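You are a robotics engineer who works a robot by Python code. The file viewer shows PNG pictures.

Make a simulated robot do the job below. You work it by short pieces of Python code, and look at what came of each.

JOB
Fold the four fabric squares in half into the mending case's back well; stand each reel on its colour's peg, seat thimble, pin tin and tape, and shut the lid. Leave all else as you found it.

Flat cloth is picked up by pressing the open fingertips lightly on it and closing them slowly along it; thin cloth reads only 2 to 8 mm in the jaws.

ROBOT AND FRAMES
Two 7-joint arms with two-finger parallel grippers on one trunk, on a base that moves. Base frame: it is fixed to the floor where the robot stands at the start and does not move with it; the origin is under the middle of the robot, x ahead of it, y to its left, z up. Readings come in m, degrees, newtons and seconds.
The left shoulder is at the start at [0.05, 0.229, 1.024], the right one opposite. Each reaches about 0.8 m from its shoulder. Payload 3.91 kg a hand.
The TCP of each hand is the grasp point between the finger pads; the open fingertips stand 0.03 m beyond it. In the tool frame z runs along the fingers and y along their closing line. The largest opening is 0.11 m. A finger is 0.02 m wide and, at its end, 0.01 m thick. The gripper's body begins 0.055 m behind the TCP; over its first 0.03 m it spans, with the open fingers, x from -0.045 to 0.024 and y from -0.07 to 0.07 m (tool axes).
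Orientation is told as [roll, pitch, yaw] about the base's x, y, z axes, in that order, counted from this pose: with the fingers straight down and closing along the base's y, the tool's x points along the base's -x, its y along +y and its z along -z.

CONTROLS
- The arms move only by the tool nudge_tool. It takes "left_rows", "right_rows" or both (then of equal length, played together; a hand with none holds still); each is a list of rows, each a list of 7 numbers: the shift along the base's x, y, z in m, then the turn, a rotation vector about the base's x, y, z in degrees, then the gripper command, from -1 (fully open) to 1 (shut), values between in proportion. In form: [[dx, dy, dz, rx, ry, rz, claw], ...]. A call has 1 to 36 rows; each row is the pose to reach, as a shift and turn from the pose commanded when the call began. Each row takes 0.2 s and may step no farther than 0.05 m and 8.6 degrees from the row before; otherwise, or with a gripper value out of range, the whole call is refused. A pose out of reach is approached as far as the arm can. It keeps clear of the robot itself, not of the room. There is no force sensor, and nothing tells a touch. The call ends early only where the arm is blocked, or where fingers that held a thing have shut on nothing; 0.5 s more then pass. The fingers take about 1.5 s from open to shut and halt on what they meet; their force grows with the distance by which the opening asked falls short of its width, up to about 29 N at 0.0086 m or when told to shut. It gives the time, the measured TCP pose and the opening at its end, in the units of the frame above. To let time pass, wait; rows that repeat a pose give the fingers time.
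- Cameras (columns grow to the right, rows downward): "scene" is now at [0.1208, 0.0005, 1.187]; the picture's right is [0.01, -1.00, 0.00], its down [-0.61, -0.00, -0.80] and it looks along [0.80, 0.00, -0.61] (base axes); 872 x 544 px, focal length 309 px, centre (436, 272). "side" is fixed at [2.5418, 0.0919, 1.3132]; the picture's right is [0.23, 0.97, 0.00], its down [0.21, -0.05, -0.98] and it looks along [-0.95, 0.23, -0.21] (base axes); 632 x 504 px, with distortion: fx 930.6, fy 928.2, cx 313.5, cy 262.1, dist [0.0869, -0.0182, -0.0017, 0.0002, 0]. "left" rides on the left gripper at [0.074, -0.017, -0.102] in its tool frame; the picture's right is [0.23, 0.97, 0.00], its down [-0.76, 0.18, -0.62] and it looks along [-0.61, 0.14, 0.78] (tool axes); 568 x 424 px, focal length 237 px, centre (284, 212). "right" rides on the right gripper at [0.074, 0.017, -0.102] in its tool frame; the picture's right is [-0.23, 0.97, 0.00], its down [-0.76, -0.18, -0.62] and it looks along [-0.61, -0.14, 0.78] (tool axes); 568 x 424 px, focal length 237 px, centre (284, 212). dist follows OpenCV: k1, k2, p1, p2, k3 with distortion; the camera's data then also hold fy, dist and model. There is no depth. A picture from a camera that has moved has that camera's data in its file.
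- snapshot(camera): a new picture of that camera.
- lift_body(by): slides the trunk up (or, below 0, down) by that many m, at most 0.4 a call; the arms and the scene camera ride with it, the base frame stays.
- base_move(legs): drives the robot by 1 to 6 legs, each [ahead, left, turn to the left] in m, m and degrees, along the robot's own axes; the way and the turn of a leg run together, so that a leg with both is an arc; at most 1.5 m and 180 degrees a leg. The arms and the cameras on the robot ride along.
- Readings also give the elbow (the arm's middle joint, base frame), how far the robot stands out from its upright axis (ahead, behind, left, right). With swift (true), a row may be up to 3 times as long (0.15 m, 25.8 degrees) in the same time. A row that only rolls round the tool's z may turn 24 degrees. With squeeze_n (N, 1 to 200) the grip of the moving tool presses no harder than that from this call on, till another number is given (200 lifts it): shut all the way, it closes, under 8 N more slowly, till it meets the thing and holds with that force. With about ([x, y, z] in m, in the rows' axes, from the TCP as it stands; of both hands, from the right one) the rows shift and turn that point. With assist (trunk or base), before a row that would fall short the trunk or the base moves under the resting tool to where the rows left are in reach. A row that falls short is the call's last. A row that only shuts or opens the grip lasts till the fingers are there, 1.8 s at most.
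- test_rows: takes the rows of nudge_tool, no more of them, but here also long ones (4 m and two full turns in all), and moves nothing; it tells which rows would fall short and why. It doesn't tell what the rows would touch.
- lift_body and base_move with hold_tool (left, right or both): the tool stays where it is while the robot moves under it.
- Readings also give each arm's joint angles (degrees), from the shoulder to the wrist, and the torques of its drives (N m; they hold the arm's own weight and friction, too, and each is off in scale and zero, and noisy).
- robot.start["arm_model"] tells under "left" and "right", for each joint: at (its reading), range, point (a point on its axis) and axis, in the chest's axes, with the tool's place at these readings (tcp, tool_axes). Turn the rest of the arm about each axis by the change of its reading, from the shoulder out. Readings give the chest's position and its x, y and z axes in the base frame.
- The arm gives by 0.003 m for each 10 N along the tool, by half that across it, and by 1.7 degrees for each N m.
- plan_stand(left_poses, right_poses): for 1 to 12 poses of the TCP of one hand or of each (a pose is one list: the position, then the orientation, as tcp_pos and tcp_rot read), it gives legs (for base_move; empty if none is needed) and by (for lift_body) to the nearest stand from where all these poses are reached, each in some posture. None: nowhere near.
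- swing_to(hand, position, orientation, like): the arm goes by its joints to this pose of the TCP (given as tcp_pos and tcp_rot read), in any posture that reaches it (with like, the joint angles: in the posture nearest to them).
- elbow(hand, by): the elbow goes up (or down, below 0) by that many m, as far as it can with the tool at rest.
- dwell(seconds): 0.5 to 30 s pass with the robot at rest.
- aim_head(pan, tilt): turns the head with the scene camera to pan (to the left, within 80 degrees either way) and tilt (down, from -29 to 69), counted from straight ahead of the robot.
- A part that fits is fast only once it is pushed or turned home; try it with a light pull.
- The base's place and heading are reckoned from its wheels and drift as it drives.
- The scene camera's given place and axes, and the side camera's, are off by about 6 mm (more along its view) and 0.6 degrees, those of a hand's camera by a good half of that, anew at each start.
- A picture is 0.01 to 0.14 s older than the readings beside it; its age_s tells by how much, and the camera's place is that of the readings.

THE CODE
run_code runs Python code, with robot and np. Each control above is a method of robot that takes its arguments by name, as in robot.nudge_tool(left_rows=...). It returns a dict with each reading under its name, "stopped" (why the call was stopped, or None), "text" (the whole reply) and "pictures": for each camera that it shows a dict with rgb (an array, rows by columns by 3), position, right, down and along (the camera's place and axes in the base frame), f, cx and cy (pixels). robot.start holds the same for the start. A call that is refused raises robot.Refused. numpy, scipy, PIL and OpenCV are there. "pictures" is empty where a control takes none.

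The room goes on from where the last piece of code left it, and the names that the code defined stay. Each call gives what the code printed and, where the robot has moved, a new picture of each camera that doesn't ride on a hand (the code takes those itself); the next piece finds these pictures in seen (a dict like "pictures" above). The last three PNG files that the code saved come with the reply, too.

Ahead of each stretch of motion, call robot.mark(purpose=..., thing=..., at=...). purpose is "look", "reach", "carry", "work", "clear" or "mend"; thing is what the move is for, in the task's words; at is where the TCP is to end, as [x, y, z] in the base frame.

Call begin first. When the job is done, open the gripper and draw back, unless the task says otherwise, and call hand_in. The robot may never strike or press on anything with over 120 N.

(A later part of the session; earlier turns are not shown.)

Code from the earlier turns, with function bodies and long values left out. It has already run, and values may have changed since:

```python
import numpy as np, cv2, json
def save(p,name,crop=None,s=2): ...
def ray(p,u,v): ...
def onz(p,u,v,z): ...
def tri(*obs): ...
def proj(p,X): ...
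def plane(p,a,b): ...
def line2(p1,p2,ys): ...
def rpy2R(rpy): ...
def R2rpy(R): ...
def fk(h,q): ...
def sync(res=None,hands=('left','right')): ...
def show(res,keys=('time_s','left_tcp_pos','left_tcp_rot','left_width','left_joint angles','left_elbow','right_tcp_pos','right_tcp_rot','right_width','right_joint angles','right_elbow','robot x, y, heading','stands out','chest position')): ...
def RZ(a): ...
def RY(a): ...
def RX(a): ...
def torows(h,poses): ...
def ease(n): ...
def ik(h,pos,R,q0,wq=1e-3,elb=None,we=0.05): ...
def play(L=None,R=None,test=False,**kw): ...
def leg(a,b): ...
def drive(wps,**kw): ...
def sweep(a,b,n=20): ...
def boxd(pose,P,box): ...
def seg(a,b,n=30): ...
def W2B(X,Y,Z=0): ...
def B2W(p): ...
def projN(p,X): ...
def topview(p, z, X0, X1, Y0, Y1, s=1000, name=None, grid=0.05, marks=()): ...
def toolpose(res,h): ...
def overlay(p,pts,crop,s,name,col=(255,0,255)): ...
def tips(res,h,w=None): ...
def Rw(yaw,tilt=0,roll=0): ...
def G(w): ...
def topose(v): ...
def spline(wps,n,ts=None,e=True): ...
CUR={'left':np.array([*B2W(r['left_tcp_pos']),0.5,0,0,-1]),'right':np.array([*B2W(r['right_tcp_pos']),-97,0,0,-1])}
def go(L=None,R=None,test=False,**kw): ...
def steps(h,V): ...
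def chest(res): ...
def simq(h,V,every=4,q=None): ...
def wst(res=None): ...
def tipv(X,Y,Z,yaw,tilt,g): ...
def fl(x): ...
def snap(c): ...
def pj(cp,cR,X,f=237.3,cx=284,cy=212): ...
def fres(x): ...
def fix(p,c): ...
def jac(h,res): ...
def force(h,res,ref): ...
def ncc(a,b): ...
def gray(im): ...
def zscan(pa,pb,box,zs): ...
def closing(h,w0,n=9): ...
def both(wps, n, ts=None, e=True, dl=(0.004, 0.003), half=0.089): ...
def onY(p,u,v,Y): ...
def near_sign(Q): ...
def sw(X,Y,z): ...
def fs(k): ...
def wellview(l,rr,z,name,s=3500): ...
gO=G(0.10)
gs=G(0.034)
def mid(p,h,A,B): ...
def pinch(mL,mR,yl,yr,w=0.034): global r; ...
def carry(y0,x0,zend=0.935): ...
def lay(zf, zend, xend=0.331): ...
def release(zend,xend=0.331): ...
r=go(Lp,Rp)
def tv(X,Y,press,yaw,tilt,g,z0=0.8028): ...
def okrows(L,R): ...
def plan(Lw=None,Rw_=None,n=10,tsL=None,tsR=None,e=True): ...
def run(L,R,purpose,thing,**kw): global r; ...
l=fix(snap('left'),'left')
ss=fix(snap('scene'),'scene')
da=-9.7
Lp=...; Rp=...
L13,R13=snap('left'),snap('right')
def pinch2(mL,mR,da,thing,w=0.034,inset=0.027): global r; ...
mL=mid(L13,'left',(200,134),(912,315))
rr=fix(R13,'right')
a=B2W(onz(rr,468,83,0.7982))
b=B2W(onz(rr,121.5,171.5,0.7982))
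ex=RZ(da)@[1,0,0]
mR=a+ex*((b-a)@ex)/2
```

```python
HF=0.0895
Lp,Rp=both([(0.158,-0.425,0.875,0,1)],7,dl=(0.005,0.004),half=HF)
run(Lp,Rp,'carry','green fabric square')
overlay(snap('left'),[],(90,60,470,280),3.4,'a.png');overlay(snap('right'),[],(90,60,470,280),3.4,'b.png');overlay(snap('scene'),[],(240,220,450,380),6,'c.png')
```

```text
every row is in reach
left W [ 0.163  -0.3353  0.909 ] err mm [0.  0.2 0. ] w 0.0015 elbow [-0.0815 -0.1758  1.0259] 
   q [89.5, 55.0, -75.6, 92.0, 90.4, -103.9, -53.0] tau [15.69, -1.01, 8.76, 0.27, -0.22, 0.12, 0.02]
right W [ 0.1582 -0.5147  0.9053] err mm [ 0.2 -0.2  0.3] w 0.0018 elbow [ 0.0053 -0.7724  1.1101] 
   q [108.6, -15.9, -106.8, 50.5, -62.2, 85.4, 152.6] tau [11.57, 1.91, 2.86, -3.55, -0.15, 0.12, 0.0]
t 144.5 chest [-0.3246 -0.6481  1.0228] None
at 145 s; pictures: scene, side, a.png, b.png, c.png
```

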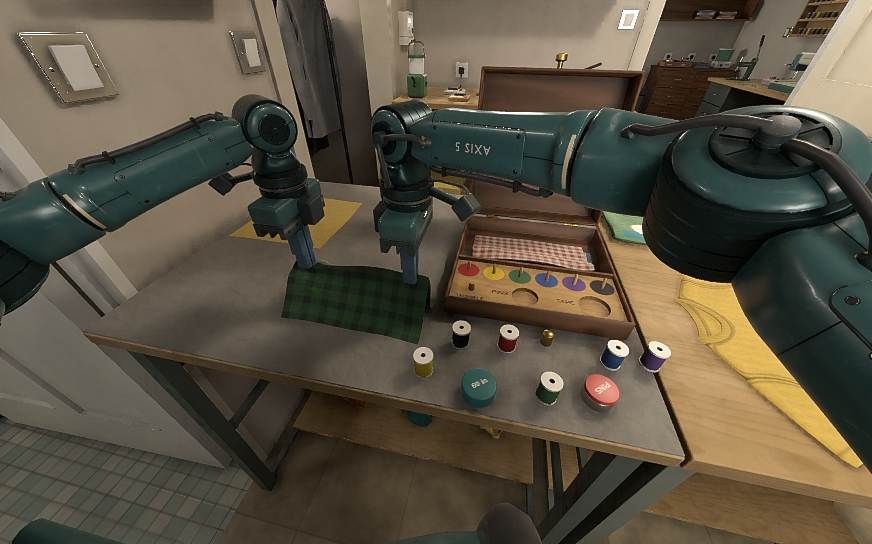

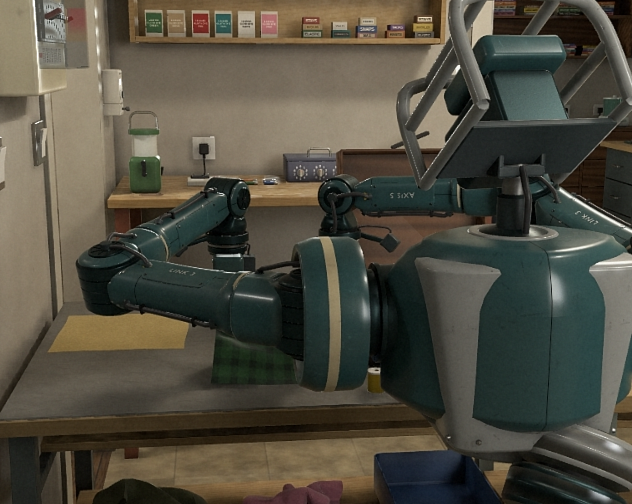

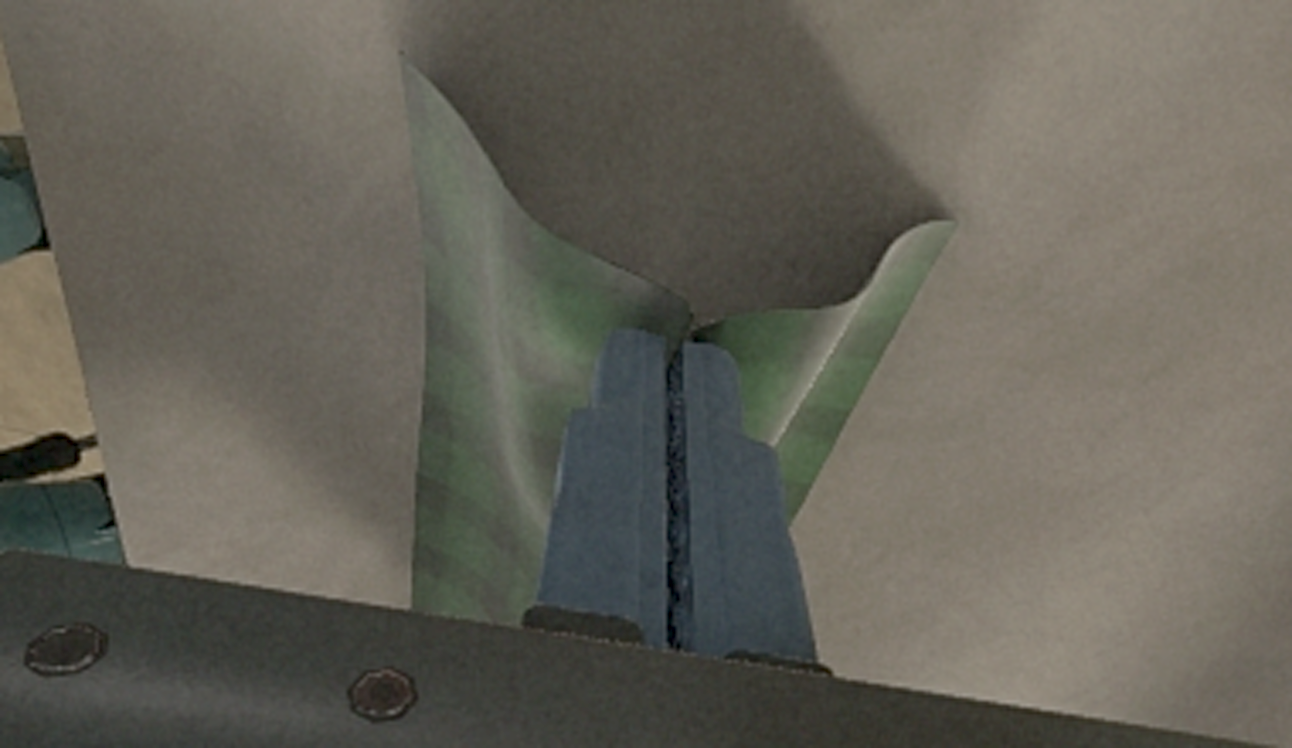

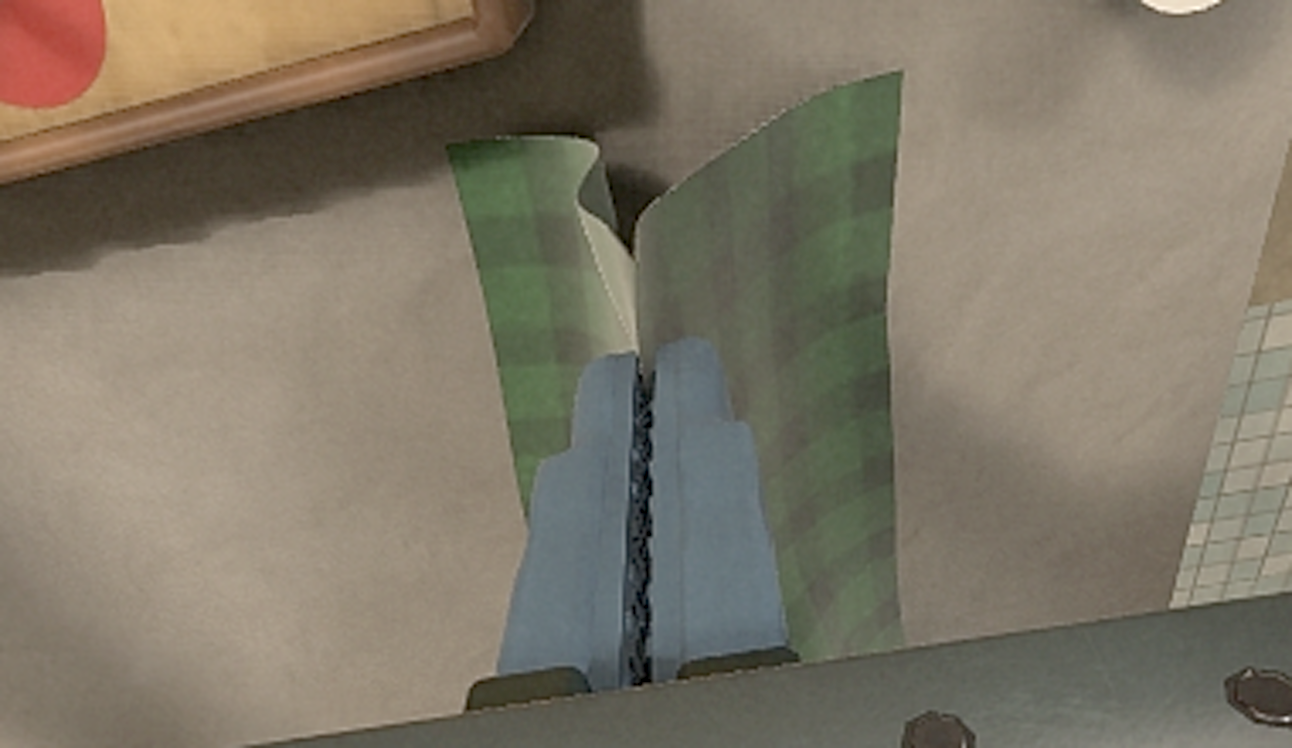

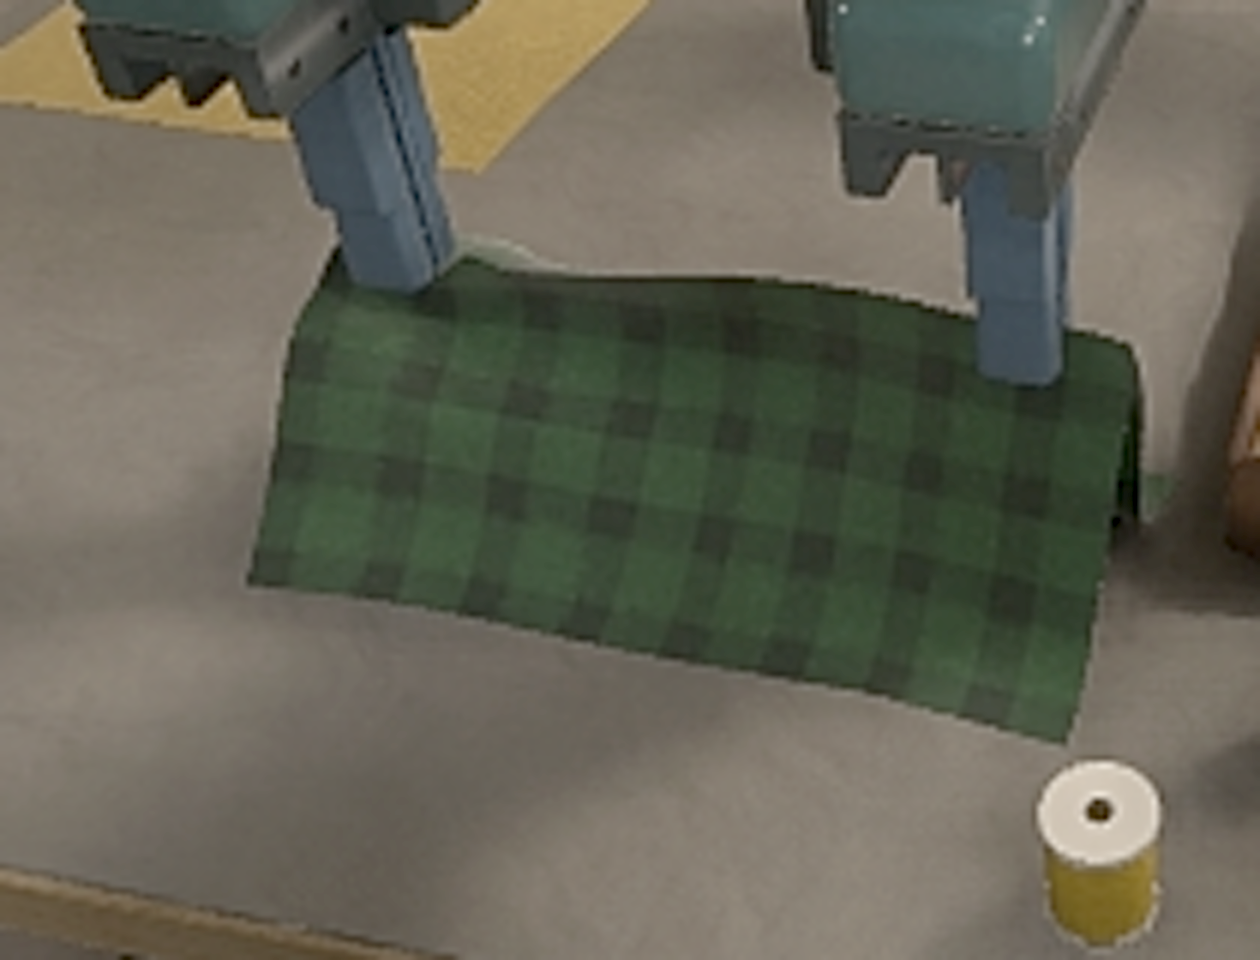

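```python
HF=0.091
Lp,Rp=both([(0.175,-0.44,0.95,3,1)],6,dl=(0.005,0.004),half=HF)
run(Lp,Rp,'carry','green fabric square')
overlay(snap('left'),[],(150,40,430,280),4,'a.png');overlay(snap('right'),[],(150,40,430,280),4,'b.png');overlay(snap('scene'),[],(250,180,460,340),6,'c.png')
```

```text
every row is in reach
left W [ 0.179  -0.349   0.9839] err mm [ 0.6 -0.  -0.1] w 0.0015 elbow [-0.0673 -0.1938  1.0729] 
   q [102.7, 50.0, -81.1, 85.6, 95.2, -107.0, -53.5] tau [17.2, -2.6, 8.15, -0.99, -0.36, -0.09, 0.02]
right W [ 0.1738 -0.5305  0.9801] err mm [0.4 0.5 0.1] w 0.0018 elbow [-0.0061 -0.7766  1.1438] 
   q [115.2, -15.2, -104.1, 45.6, -61.1, 91.7, 148.6] tau [12.0, 3.51, 2.18, -4.19, -0.26, 0.38, -0.09]
t 146.3 chest [-0.3247 -0.648   1.0231] None
at 147 s; pictures: scene, side, a.png, b.png, c.png
```

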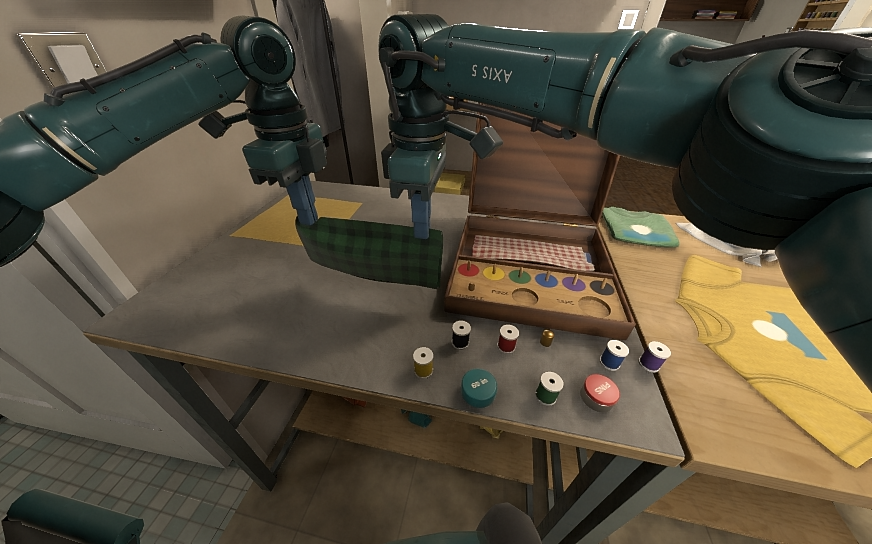

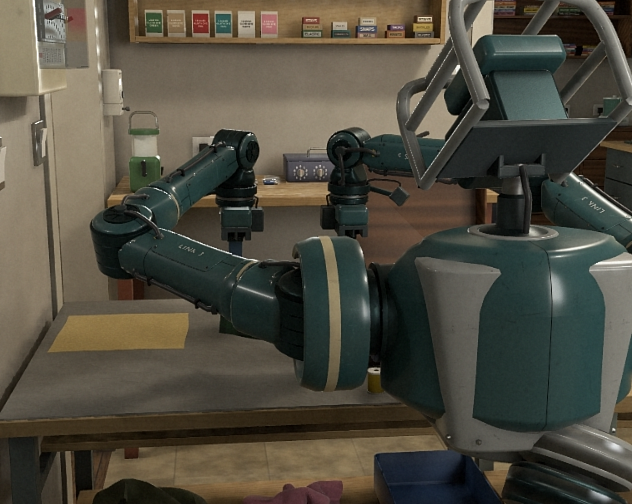

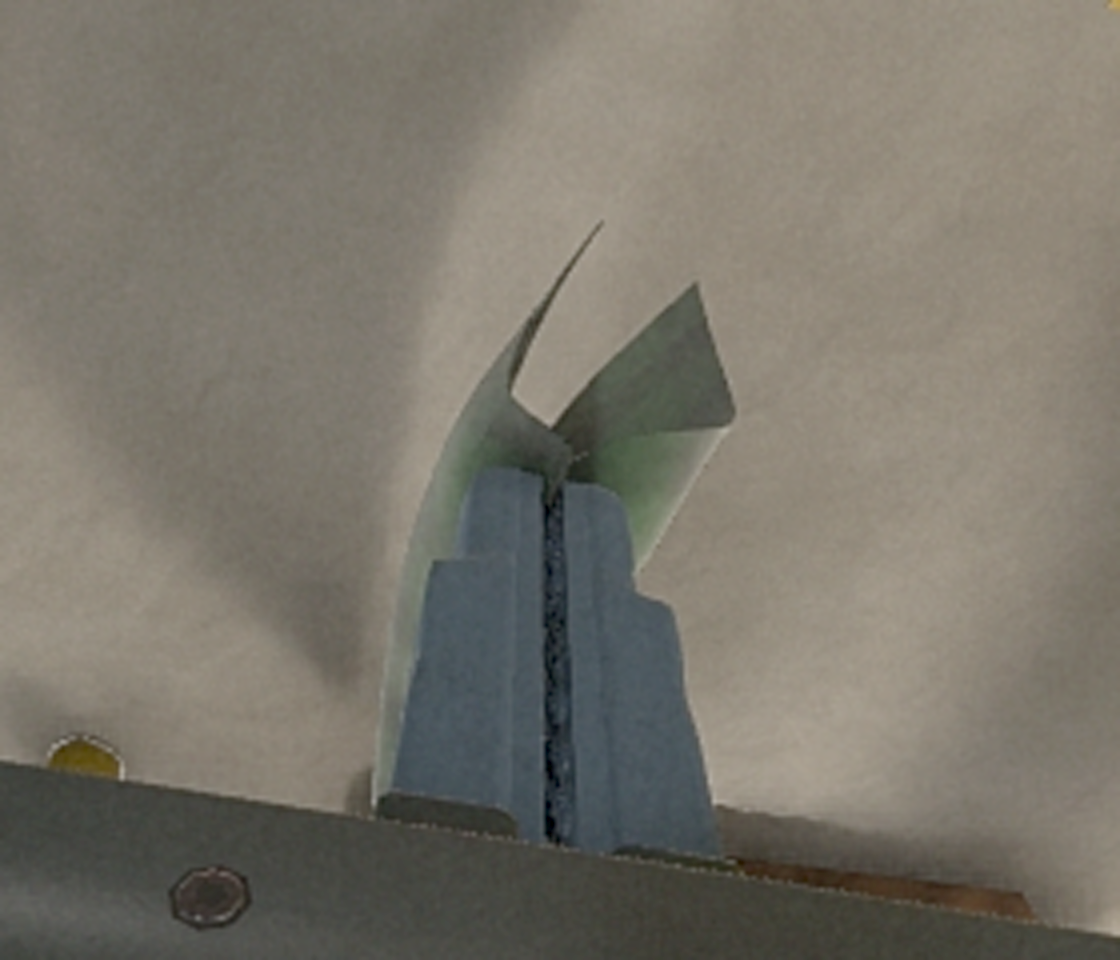

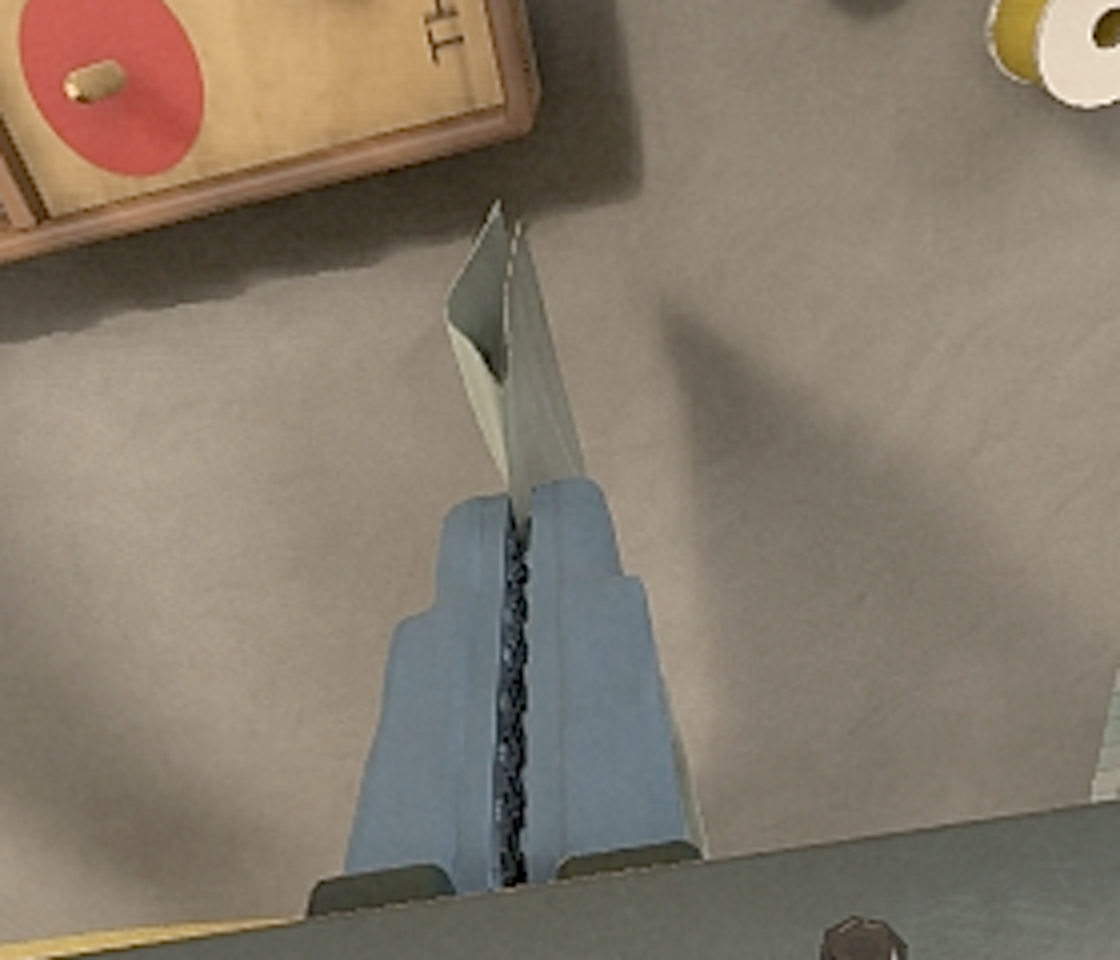

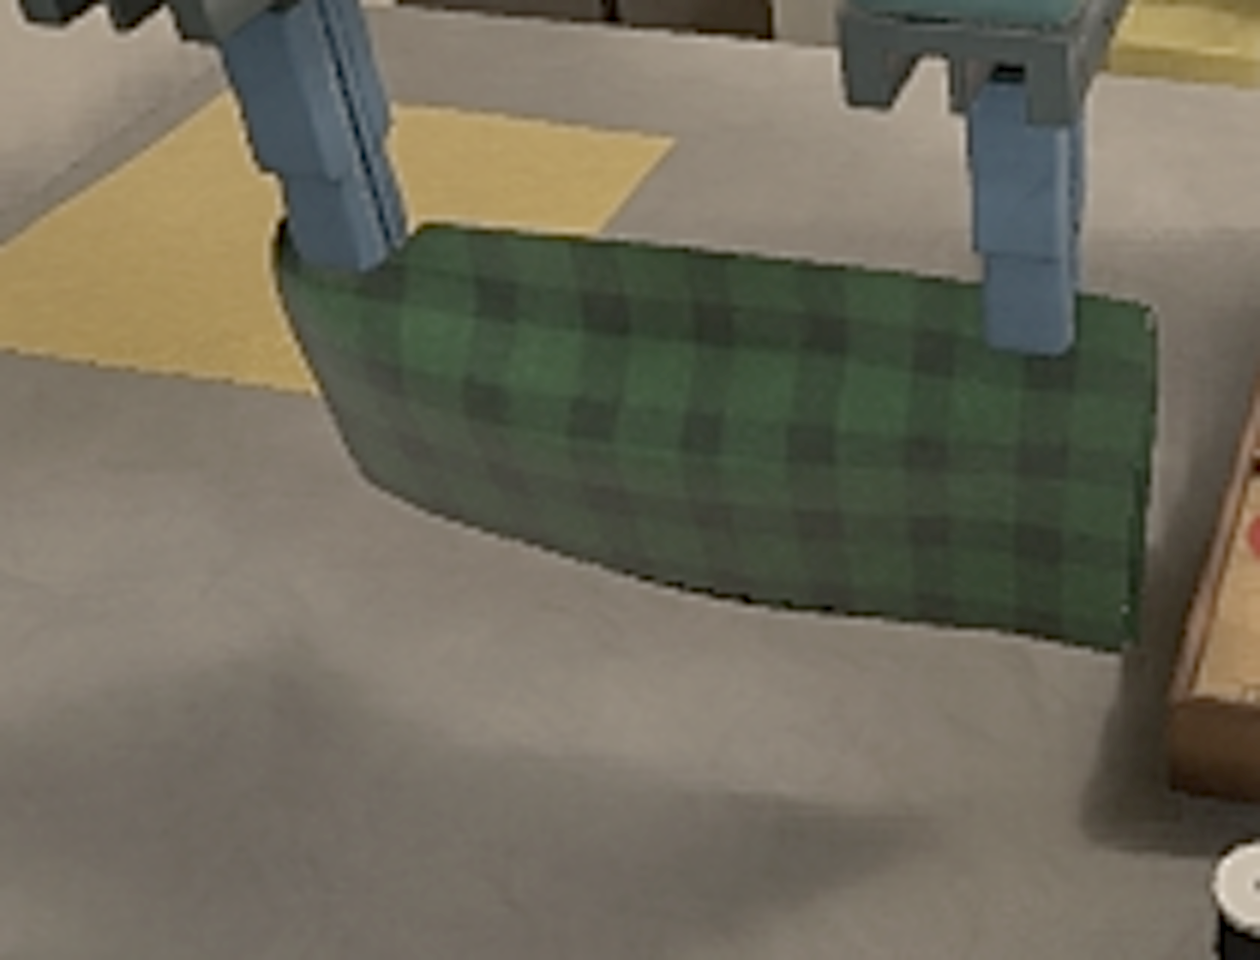

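```python
Yw=-0.721
Lp,Rp=both([(0.225,-0.53,0.98,11,1),(0.33,-0.68,0.985,28,1),(0.41,Yw,0.96,39,1),(0.432,Yw,0.935,43,1)],20,ts=[0,4.5,11,15.5,19],dl=(0.003,0.003),half=HF)
run(Lp,Rp,'carry','green fabric square')
L14,R14,S14=snap('left'),snap('right'),snap('scene')
overlay(L14,[],(110,40,400,265),4.5,'a.png');overlay(R14,[],(170,40,460,265),4.5,'b.png');overlay(S14,[],(450,160,620,280),8,'c.png')
```

```text
every row is in reach
left W [ 0.4147 -0.6307  0.9597] err mm [ 0.1 -0.7 -0.2] w 0.0015 elbow [ 0.027  -0.4809  1.061 ] 
   q [96.6, -8.0, -85.8, 25.8, 64.4, -62.2, -51.4] tau [23.39, 1.56, 3.22, -0.39, -0.86, 0.22, 0.09]
right W [ 0.412  -0.8117  0.9572] err mm [0.5 0.3 0.3] w 0.002 elbow [ 0.0158 -0.9485  1.1109] 
   q [108.3, 16.8, -115.7, 52.2, -90.5, 50.1, 131.1] tau [13.8, -0.25, 2.74, -4.33, -0.58, -0.15, -0.05]
t 151.2 chest [-0.3246 -0.648   1.0239] None
at 151 s; pictures: scene, side, a.png, b.png, c.png
```

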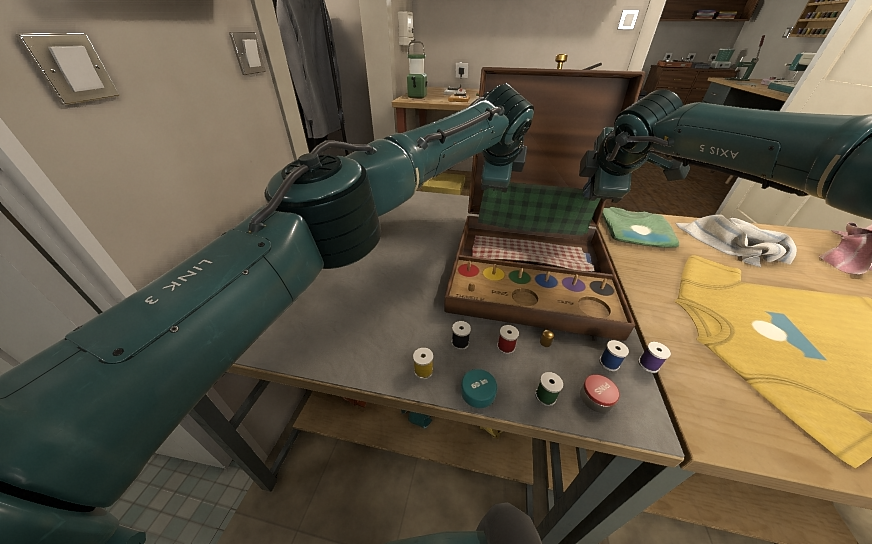

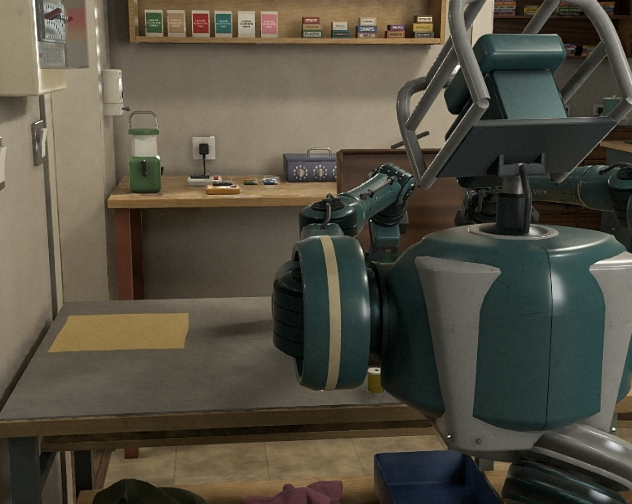

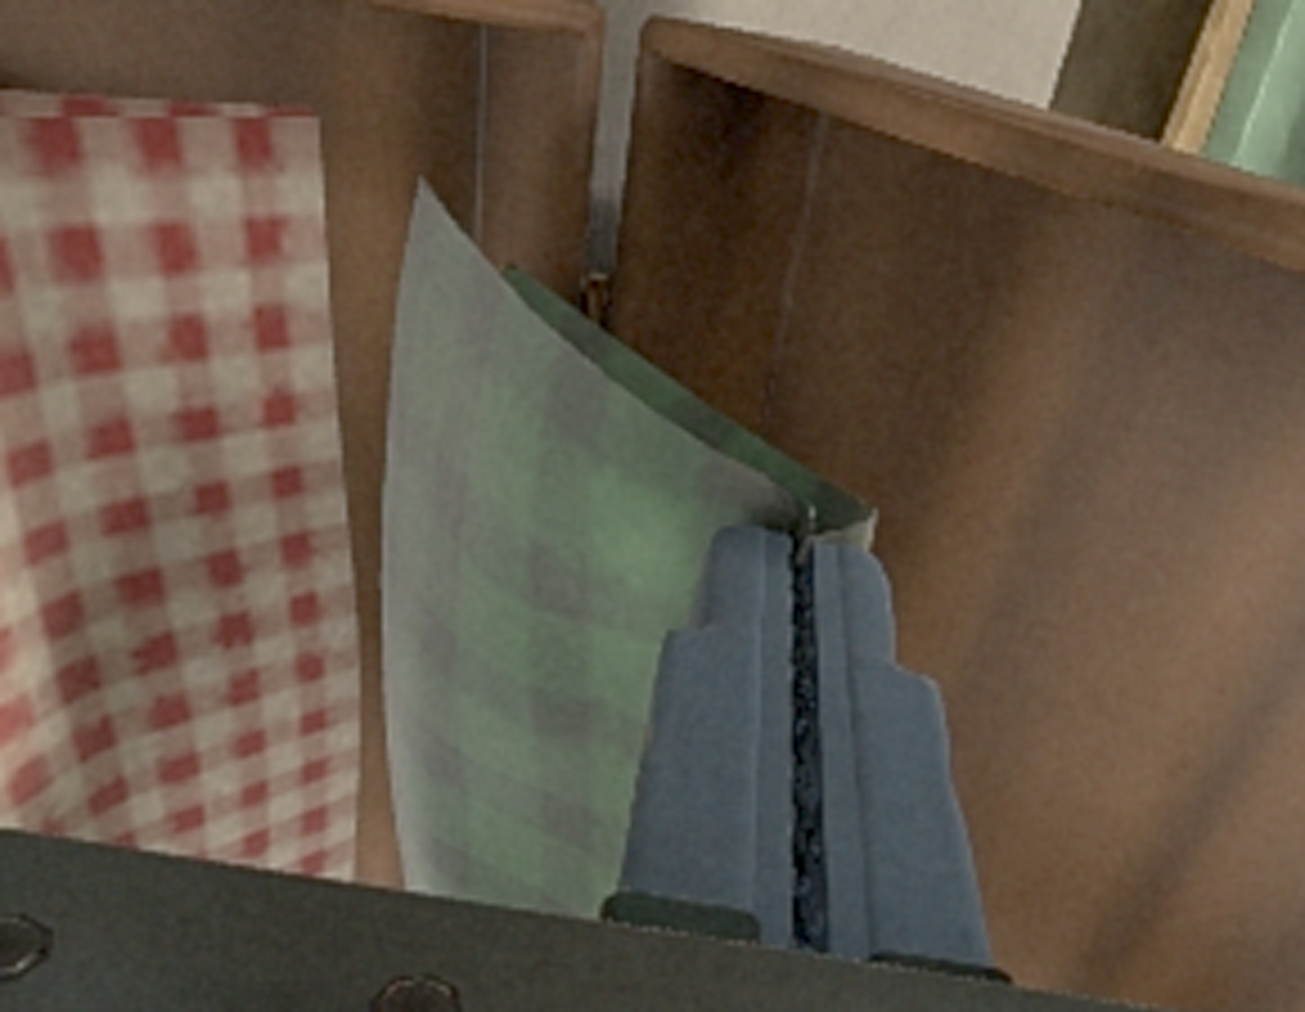

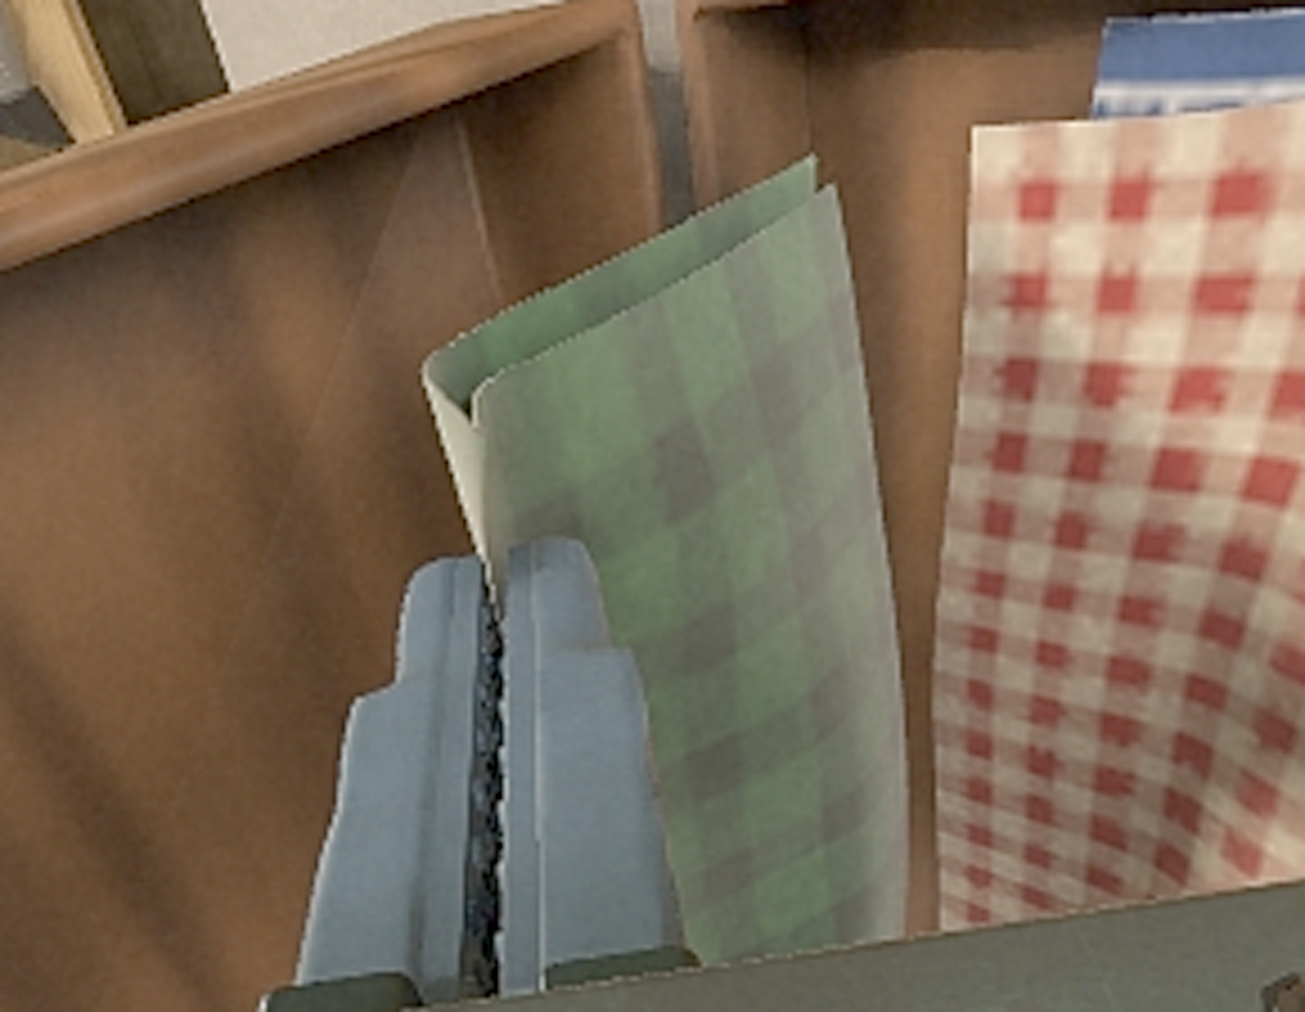

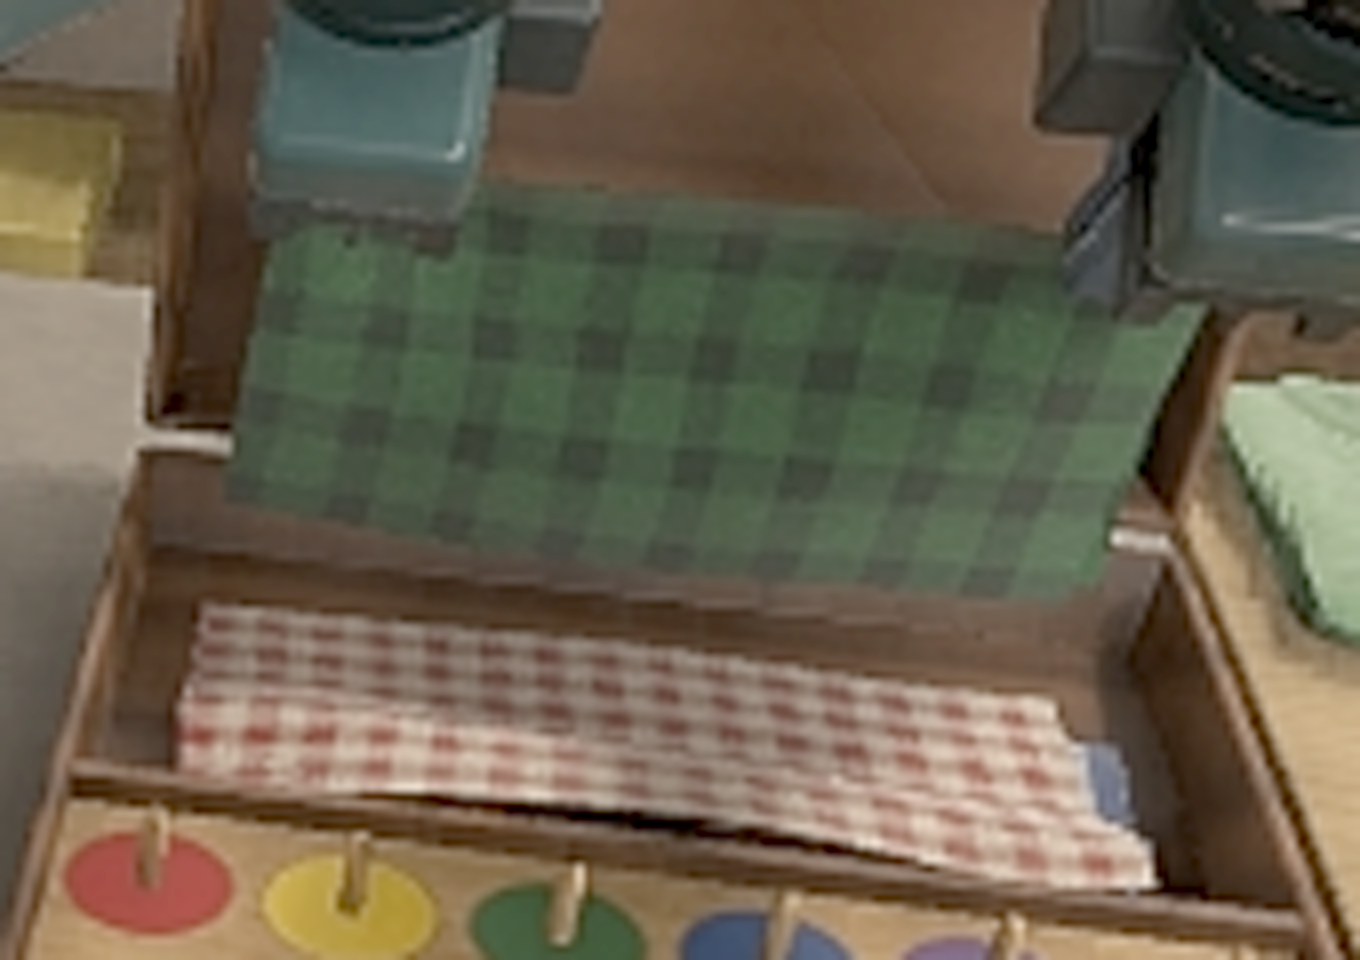

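```python
Yw=-0.718
Lp,Rp=lay(0.806,0.831)
run(Lp,Rp,'work','green fabric square (lay it folded in the well)')
overlay(snap('left'),[],(180,90,450,265),5,'a.png');overlay(snap('right'),[],(110,90,380,265),5,'b.png');overlay(snap('scene'),[],(460,215,610,280),9,'c.png')
```

```text
every row is in reach
left W [ 0.3216 -0.627   0.862 ] err mm [-0.2  0.  -0.2] w 0.0015 elbow [ 0.0353 -0.4228  1.0259] 
   q [90.2, 2.9, -86.3, 49.8, 73.0, -79.0, -42.1] tau [23.14, 0.08, 6.18, 0.02, -0.58, -0.11, 0.06]
right W [ 0.3208 -0.8085  0.8599] err mm [0.1 0.5 0.7] w 0.0018 elbow [ 0.0125 -0.9764  1.091 ] 
   q [105.0, 22.1, -115.6, 65.4, -82.5, 63.2, 132.8] tau [12.95, -0.08, 3.19, -2.92, -0.46, 0.0, 0.0]
t 155.8 chest [-0.3246 -0.6478  1.0236] None
at 156 s; pictures: scene, side, a.png, b.png, c.png
```

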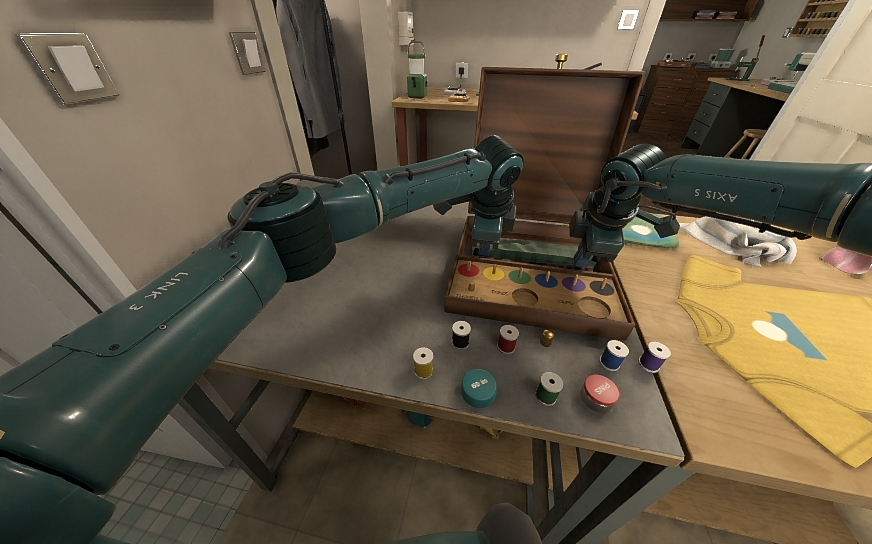

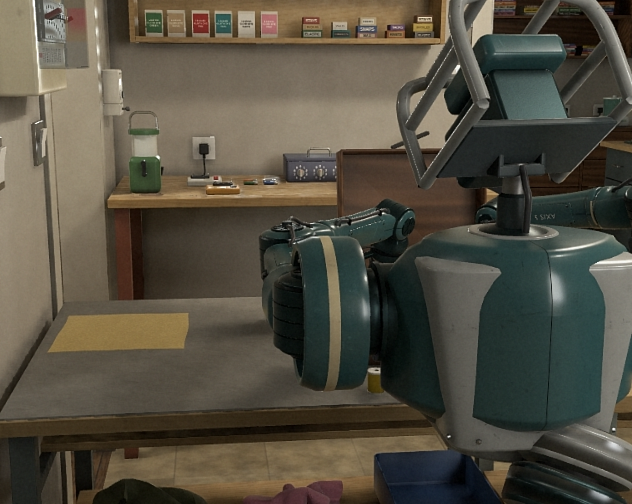

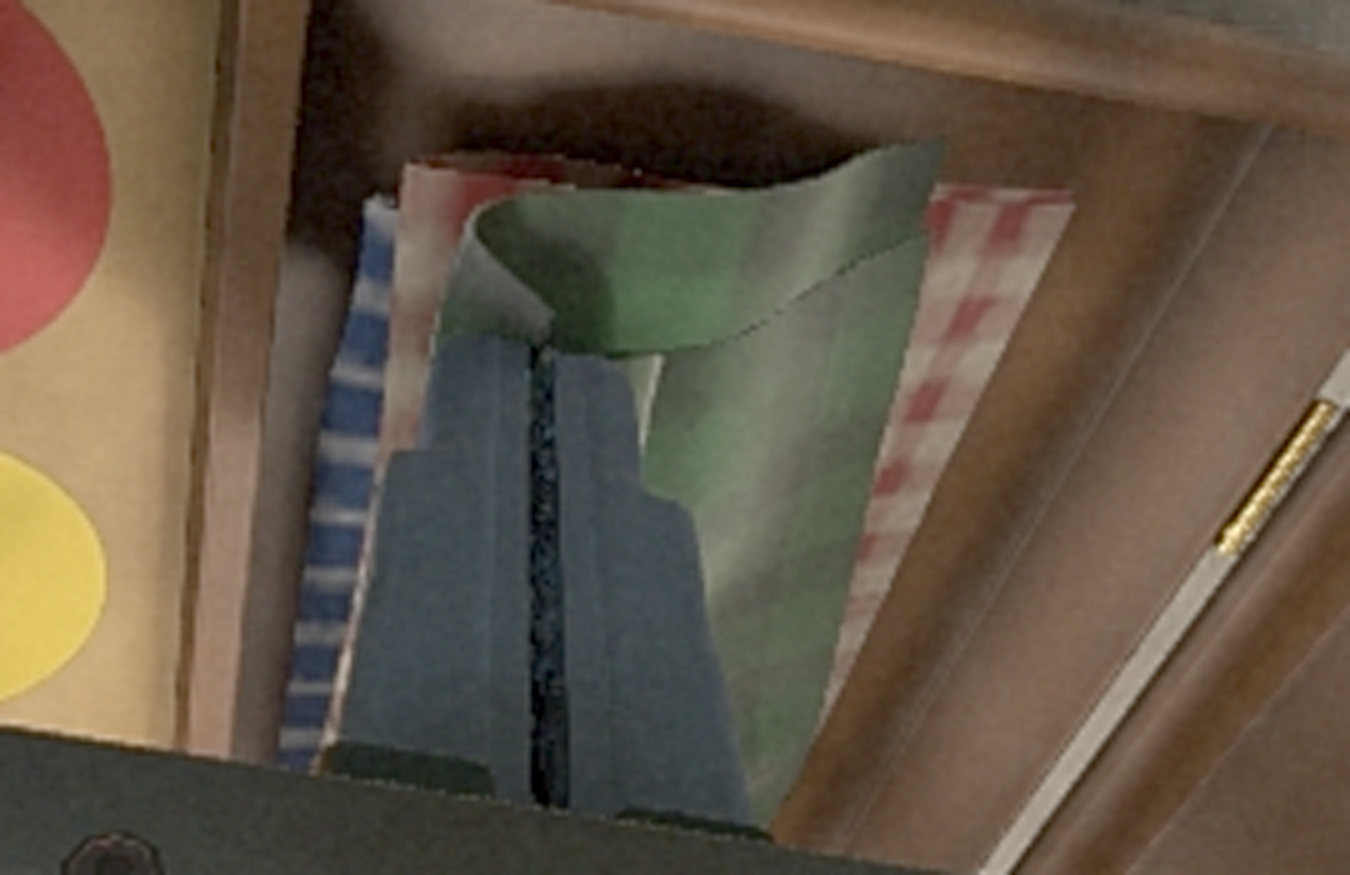

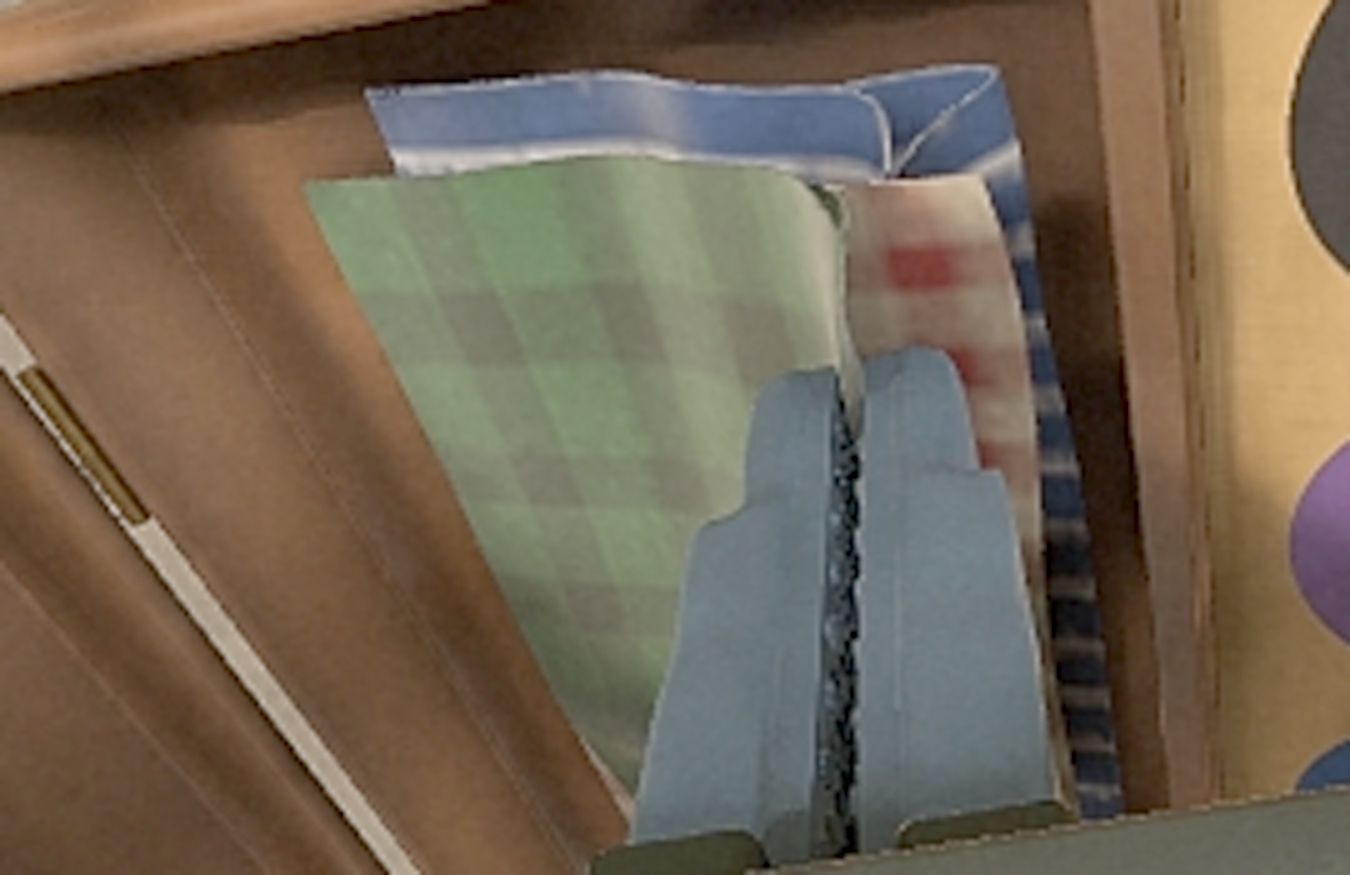

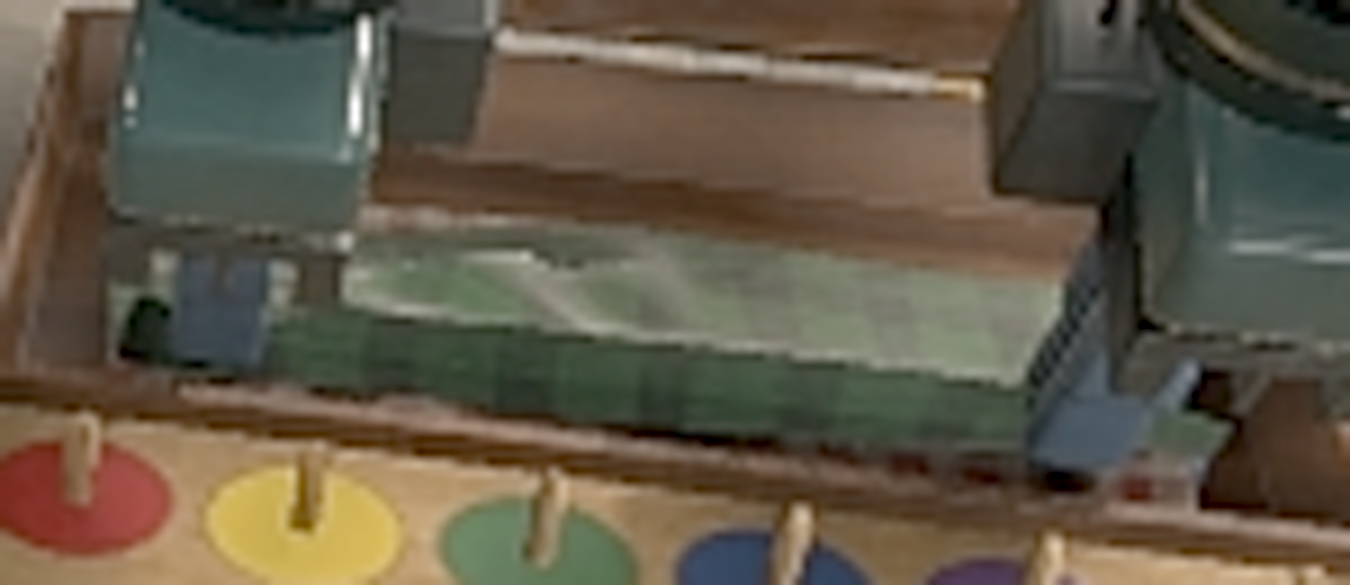

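```python
Lp,Rp=release(0.831)
run(Lp,Rp,'clear','green fabric square')
L15,R15,S15=snap('left'),snap('right'),snap('scene')
wellview(L15,R15,0.816,'a.png');overlay(L15,[],(180,40,430,265),5,'b.png');overlay(S15,[],(460,215,610,280),9,'c.png')
```

```text
every row is in reach
left W [ 0.3081 -0.6266  0.9369] err mm [0.4 0.4 0.4] w 0.0339 elbow [ 0.0327 -0.4242  1.0669] 
   q [97.7, 2.7, -84.5, 49.2, 78.9, -86.9, -43.6] tau [22.11, -1.1, 6.45, -0.08, -0.4, 0.25, 0.04]
right W [ 0.3068 -0.8088  0.9344] err mm [0.  0.2 0.9] w 0.0341 elbow [ 0.0007 -0.9782  1.1278] 
   q [112.4, 22.6, -113.7, 65.5, -76.6, 72.0, 129.9] tau [12.58, -1.64, 3.93, -3.34, -0.27, -0.12, -0.08]
t 158.1 chest [-0.3246 -0.6479  1.0238] None
at 158 s; pictures: scene, side, a.png, b.png, c.png
```

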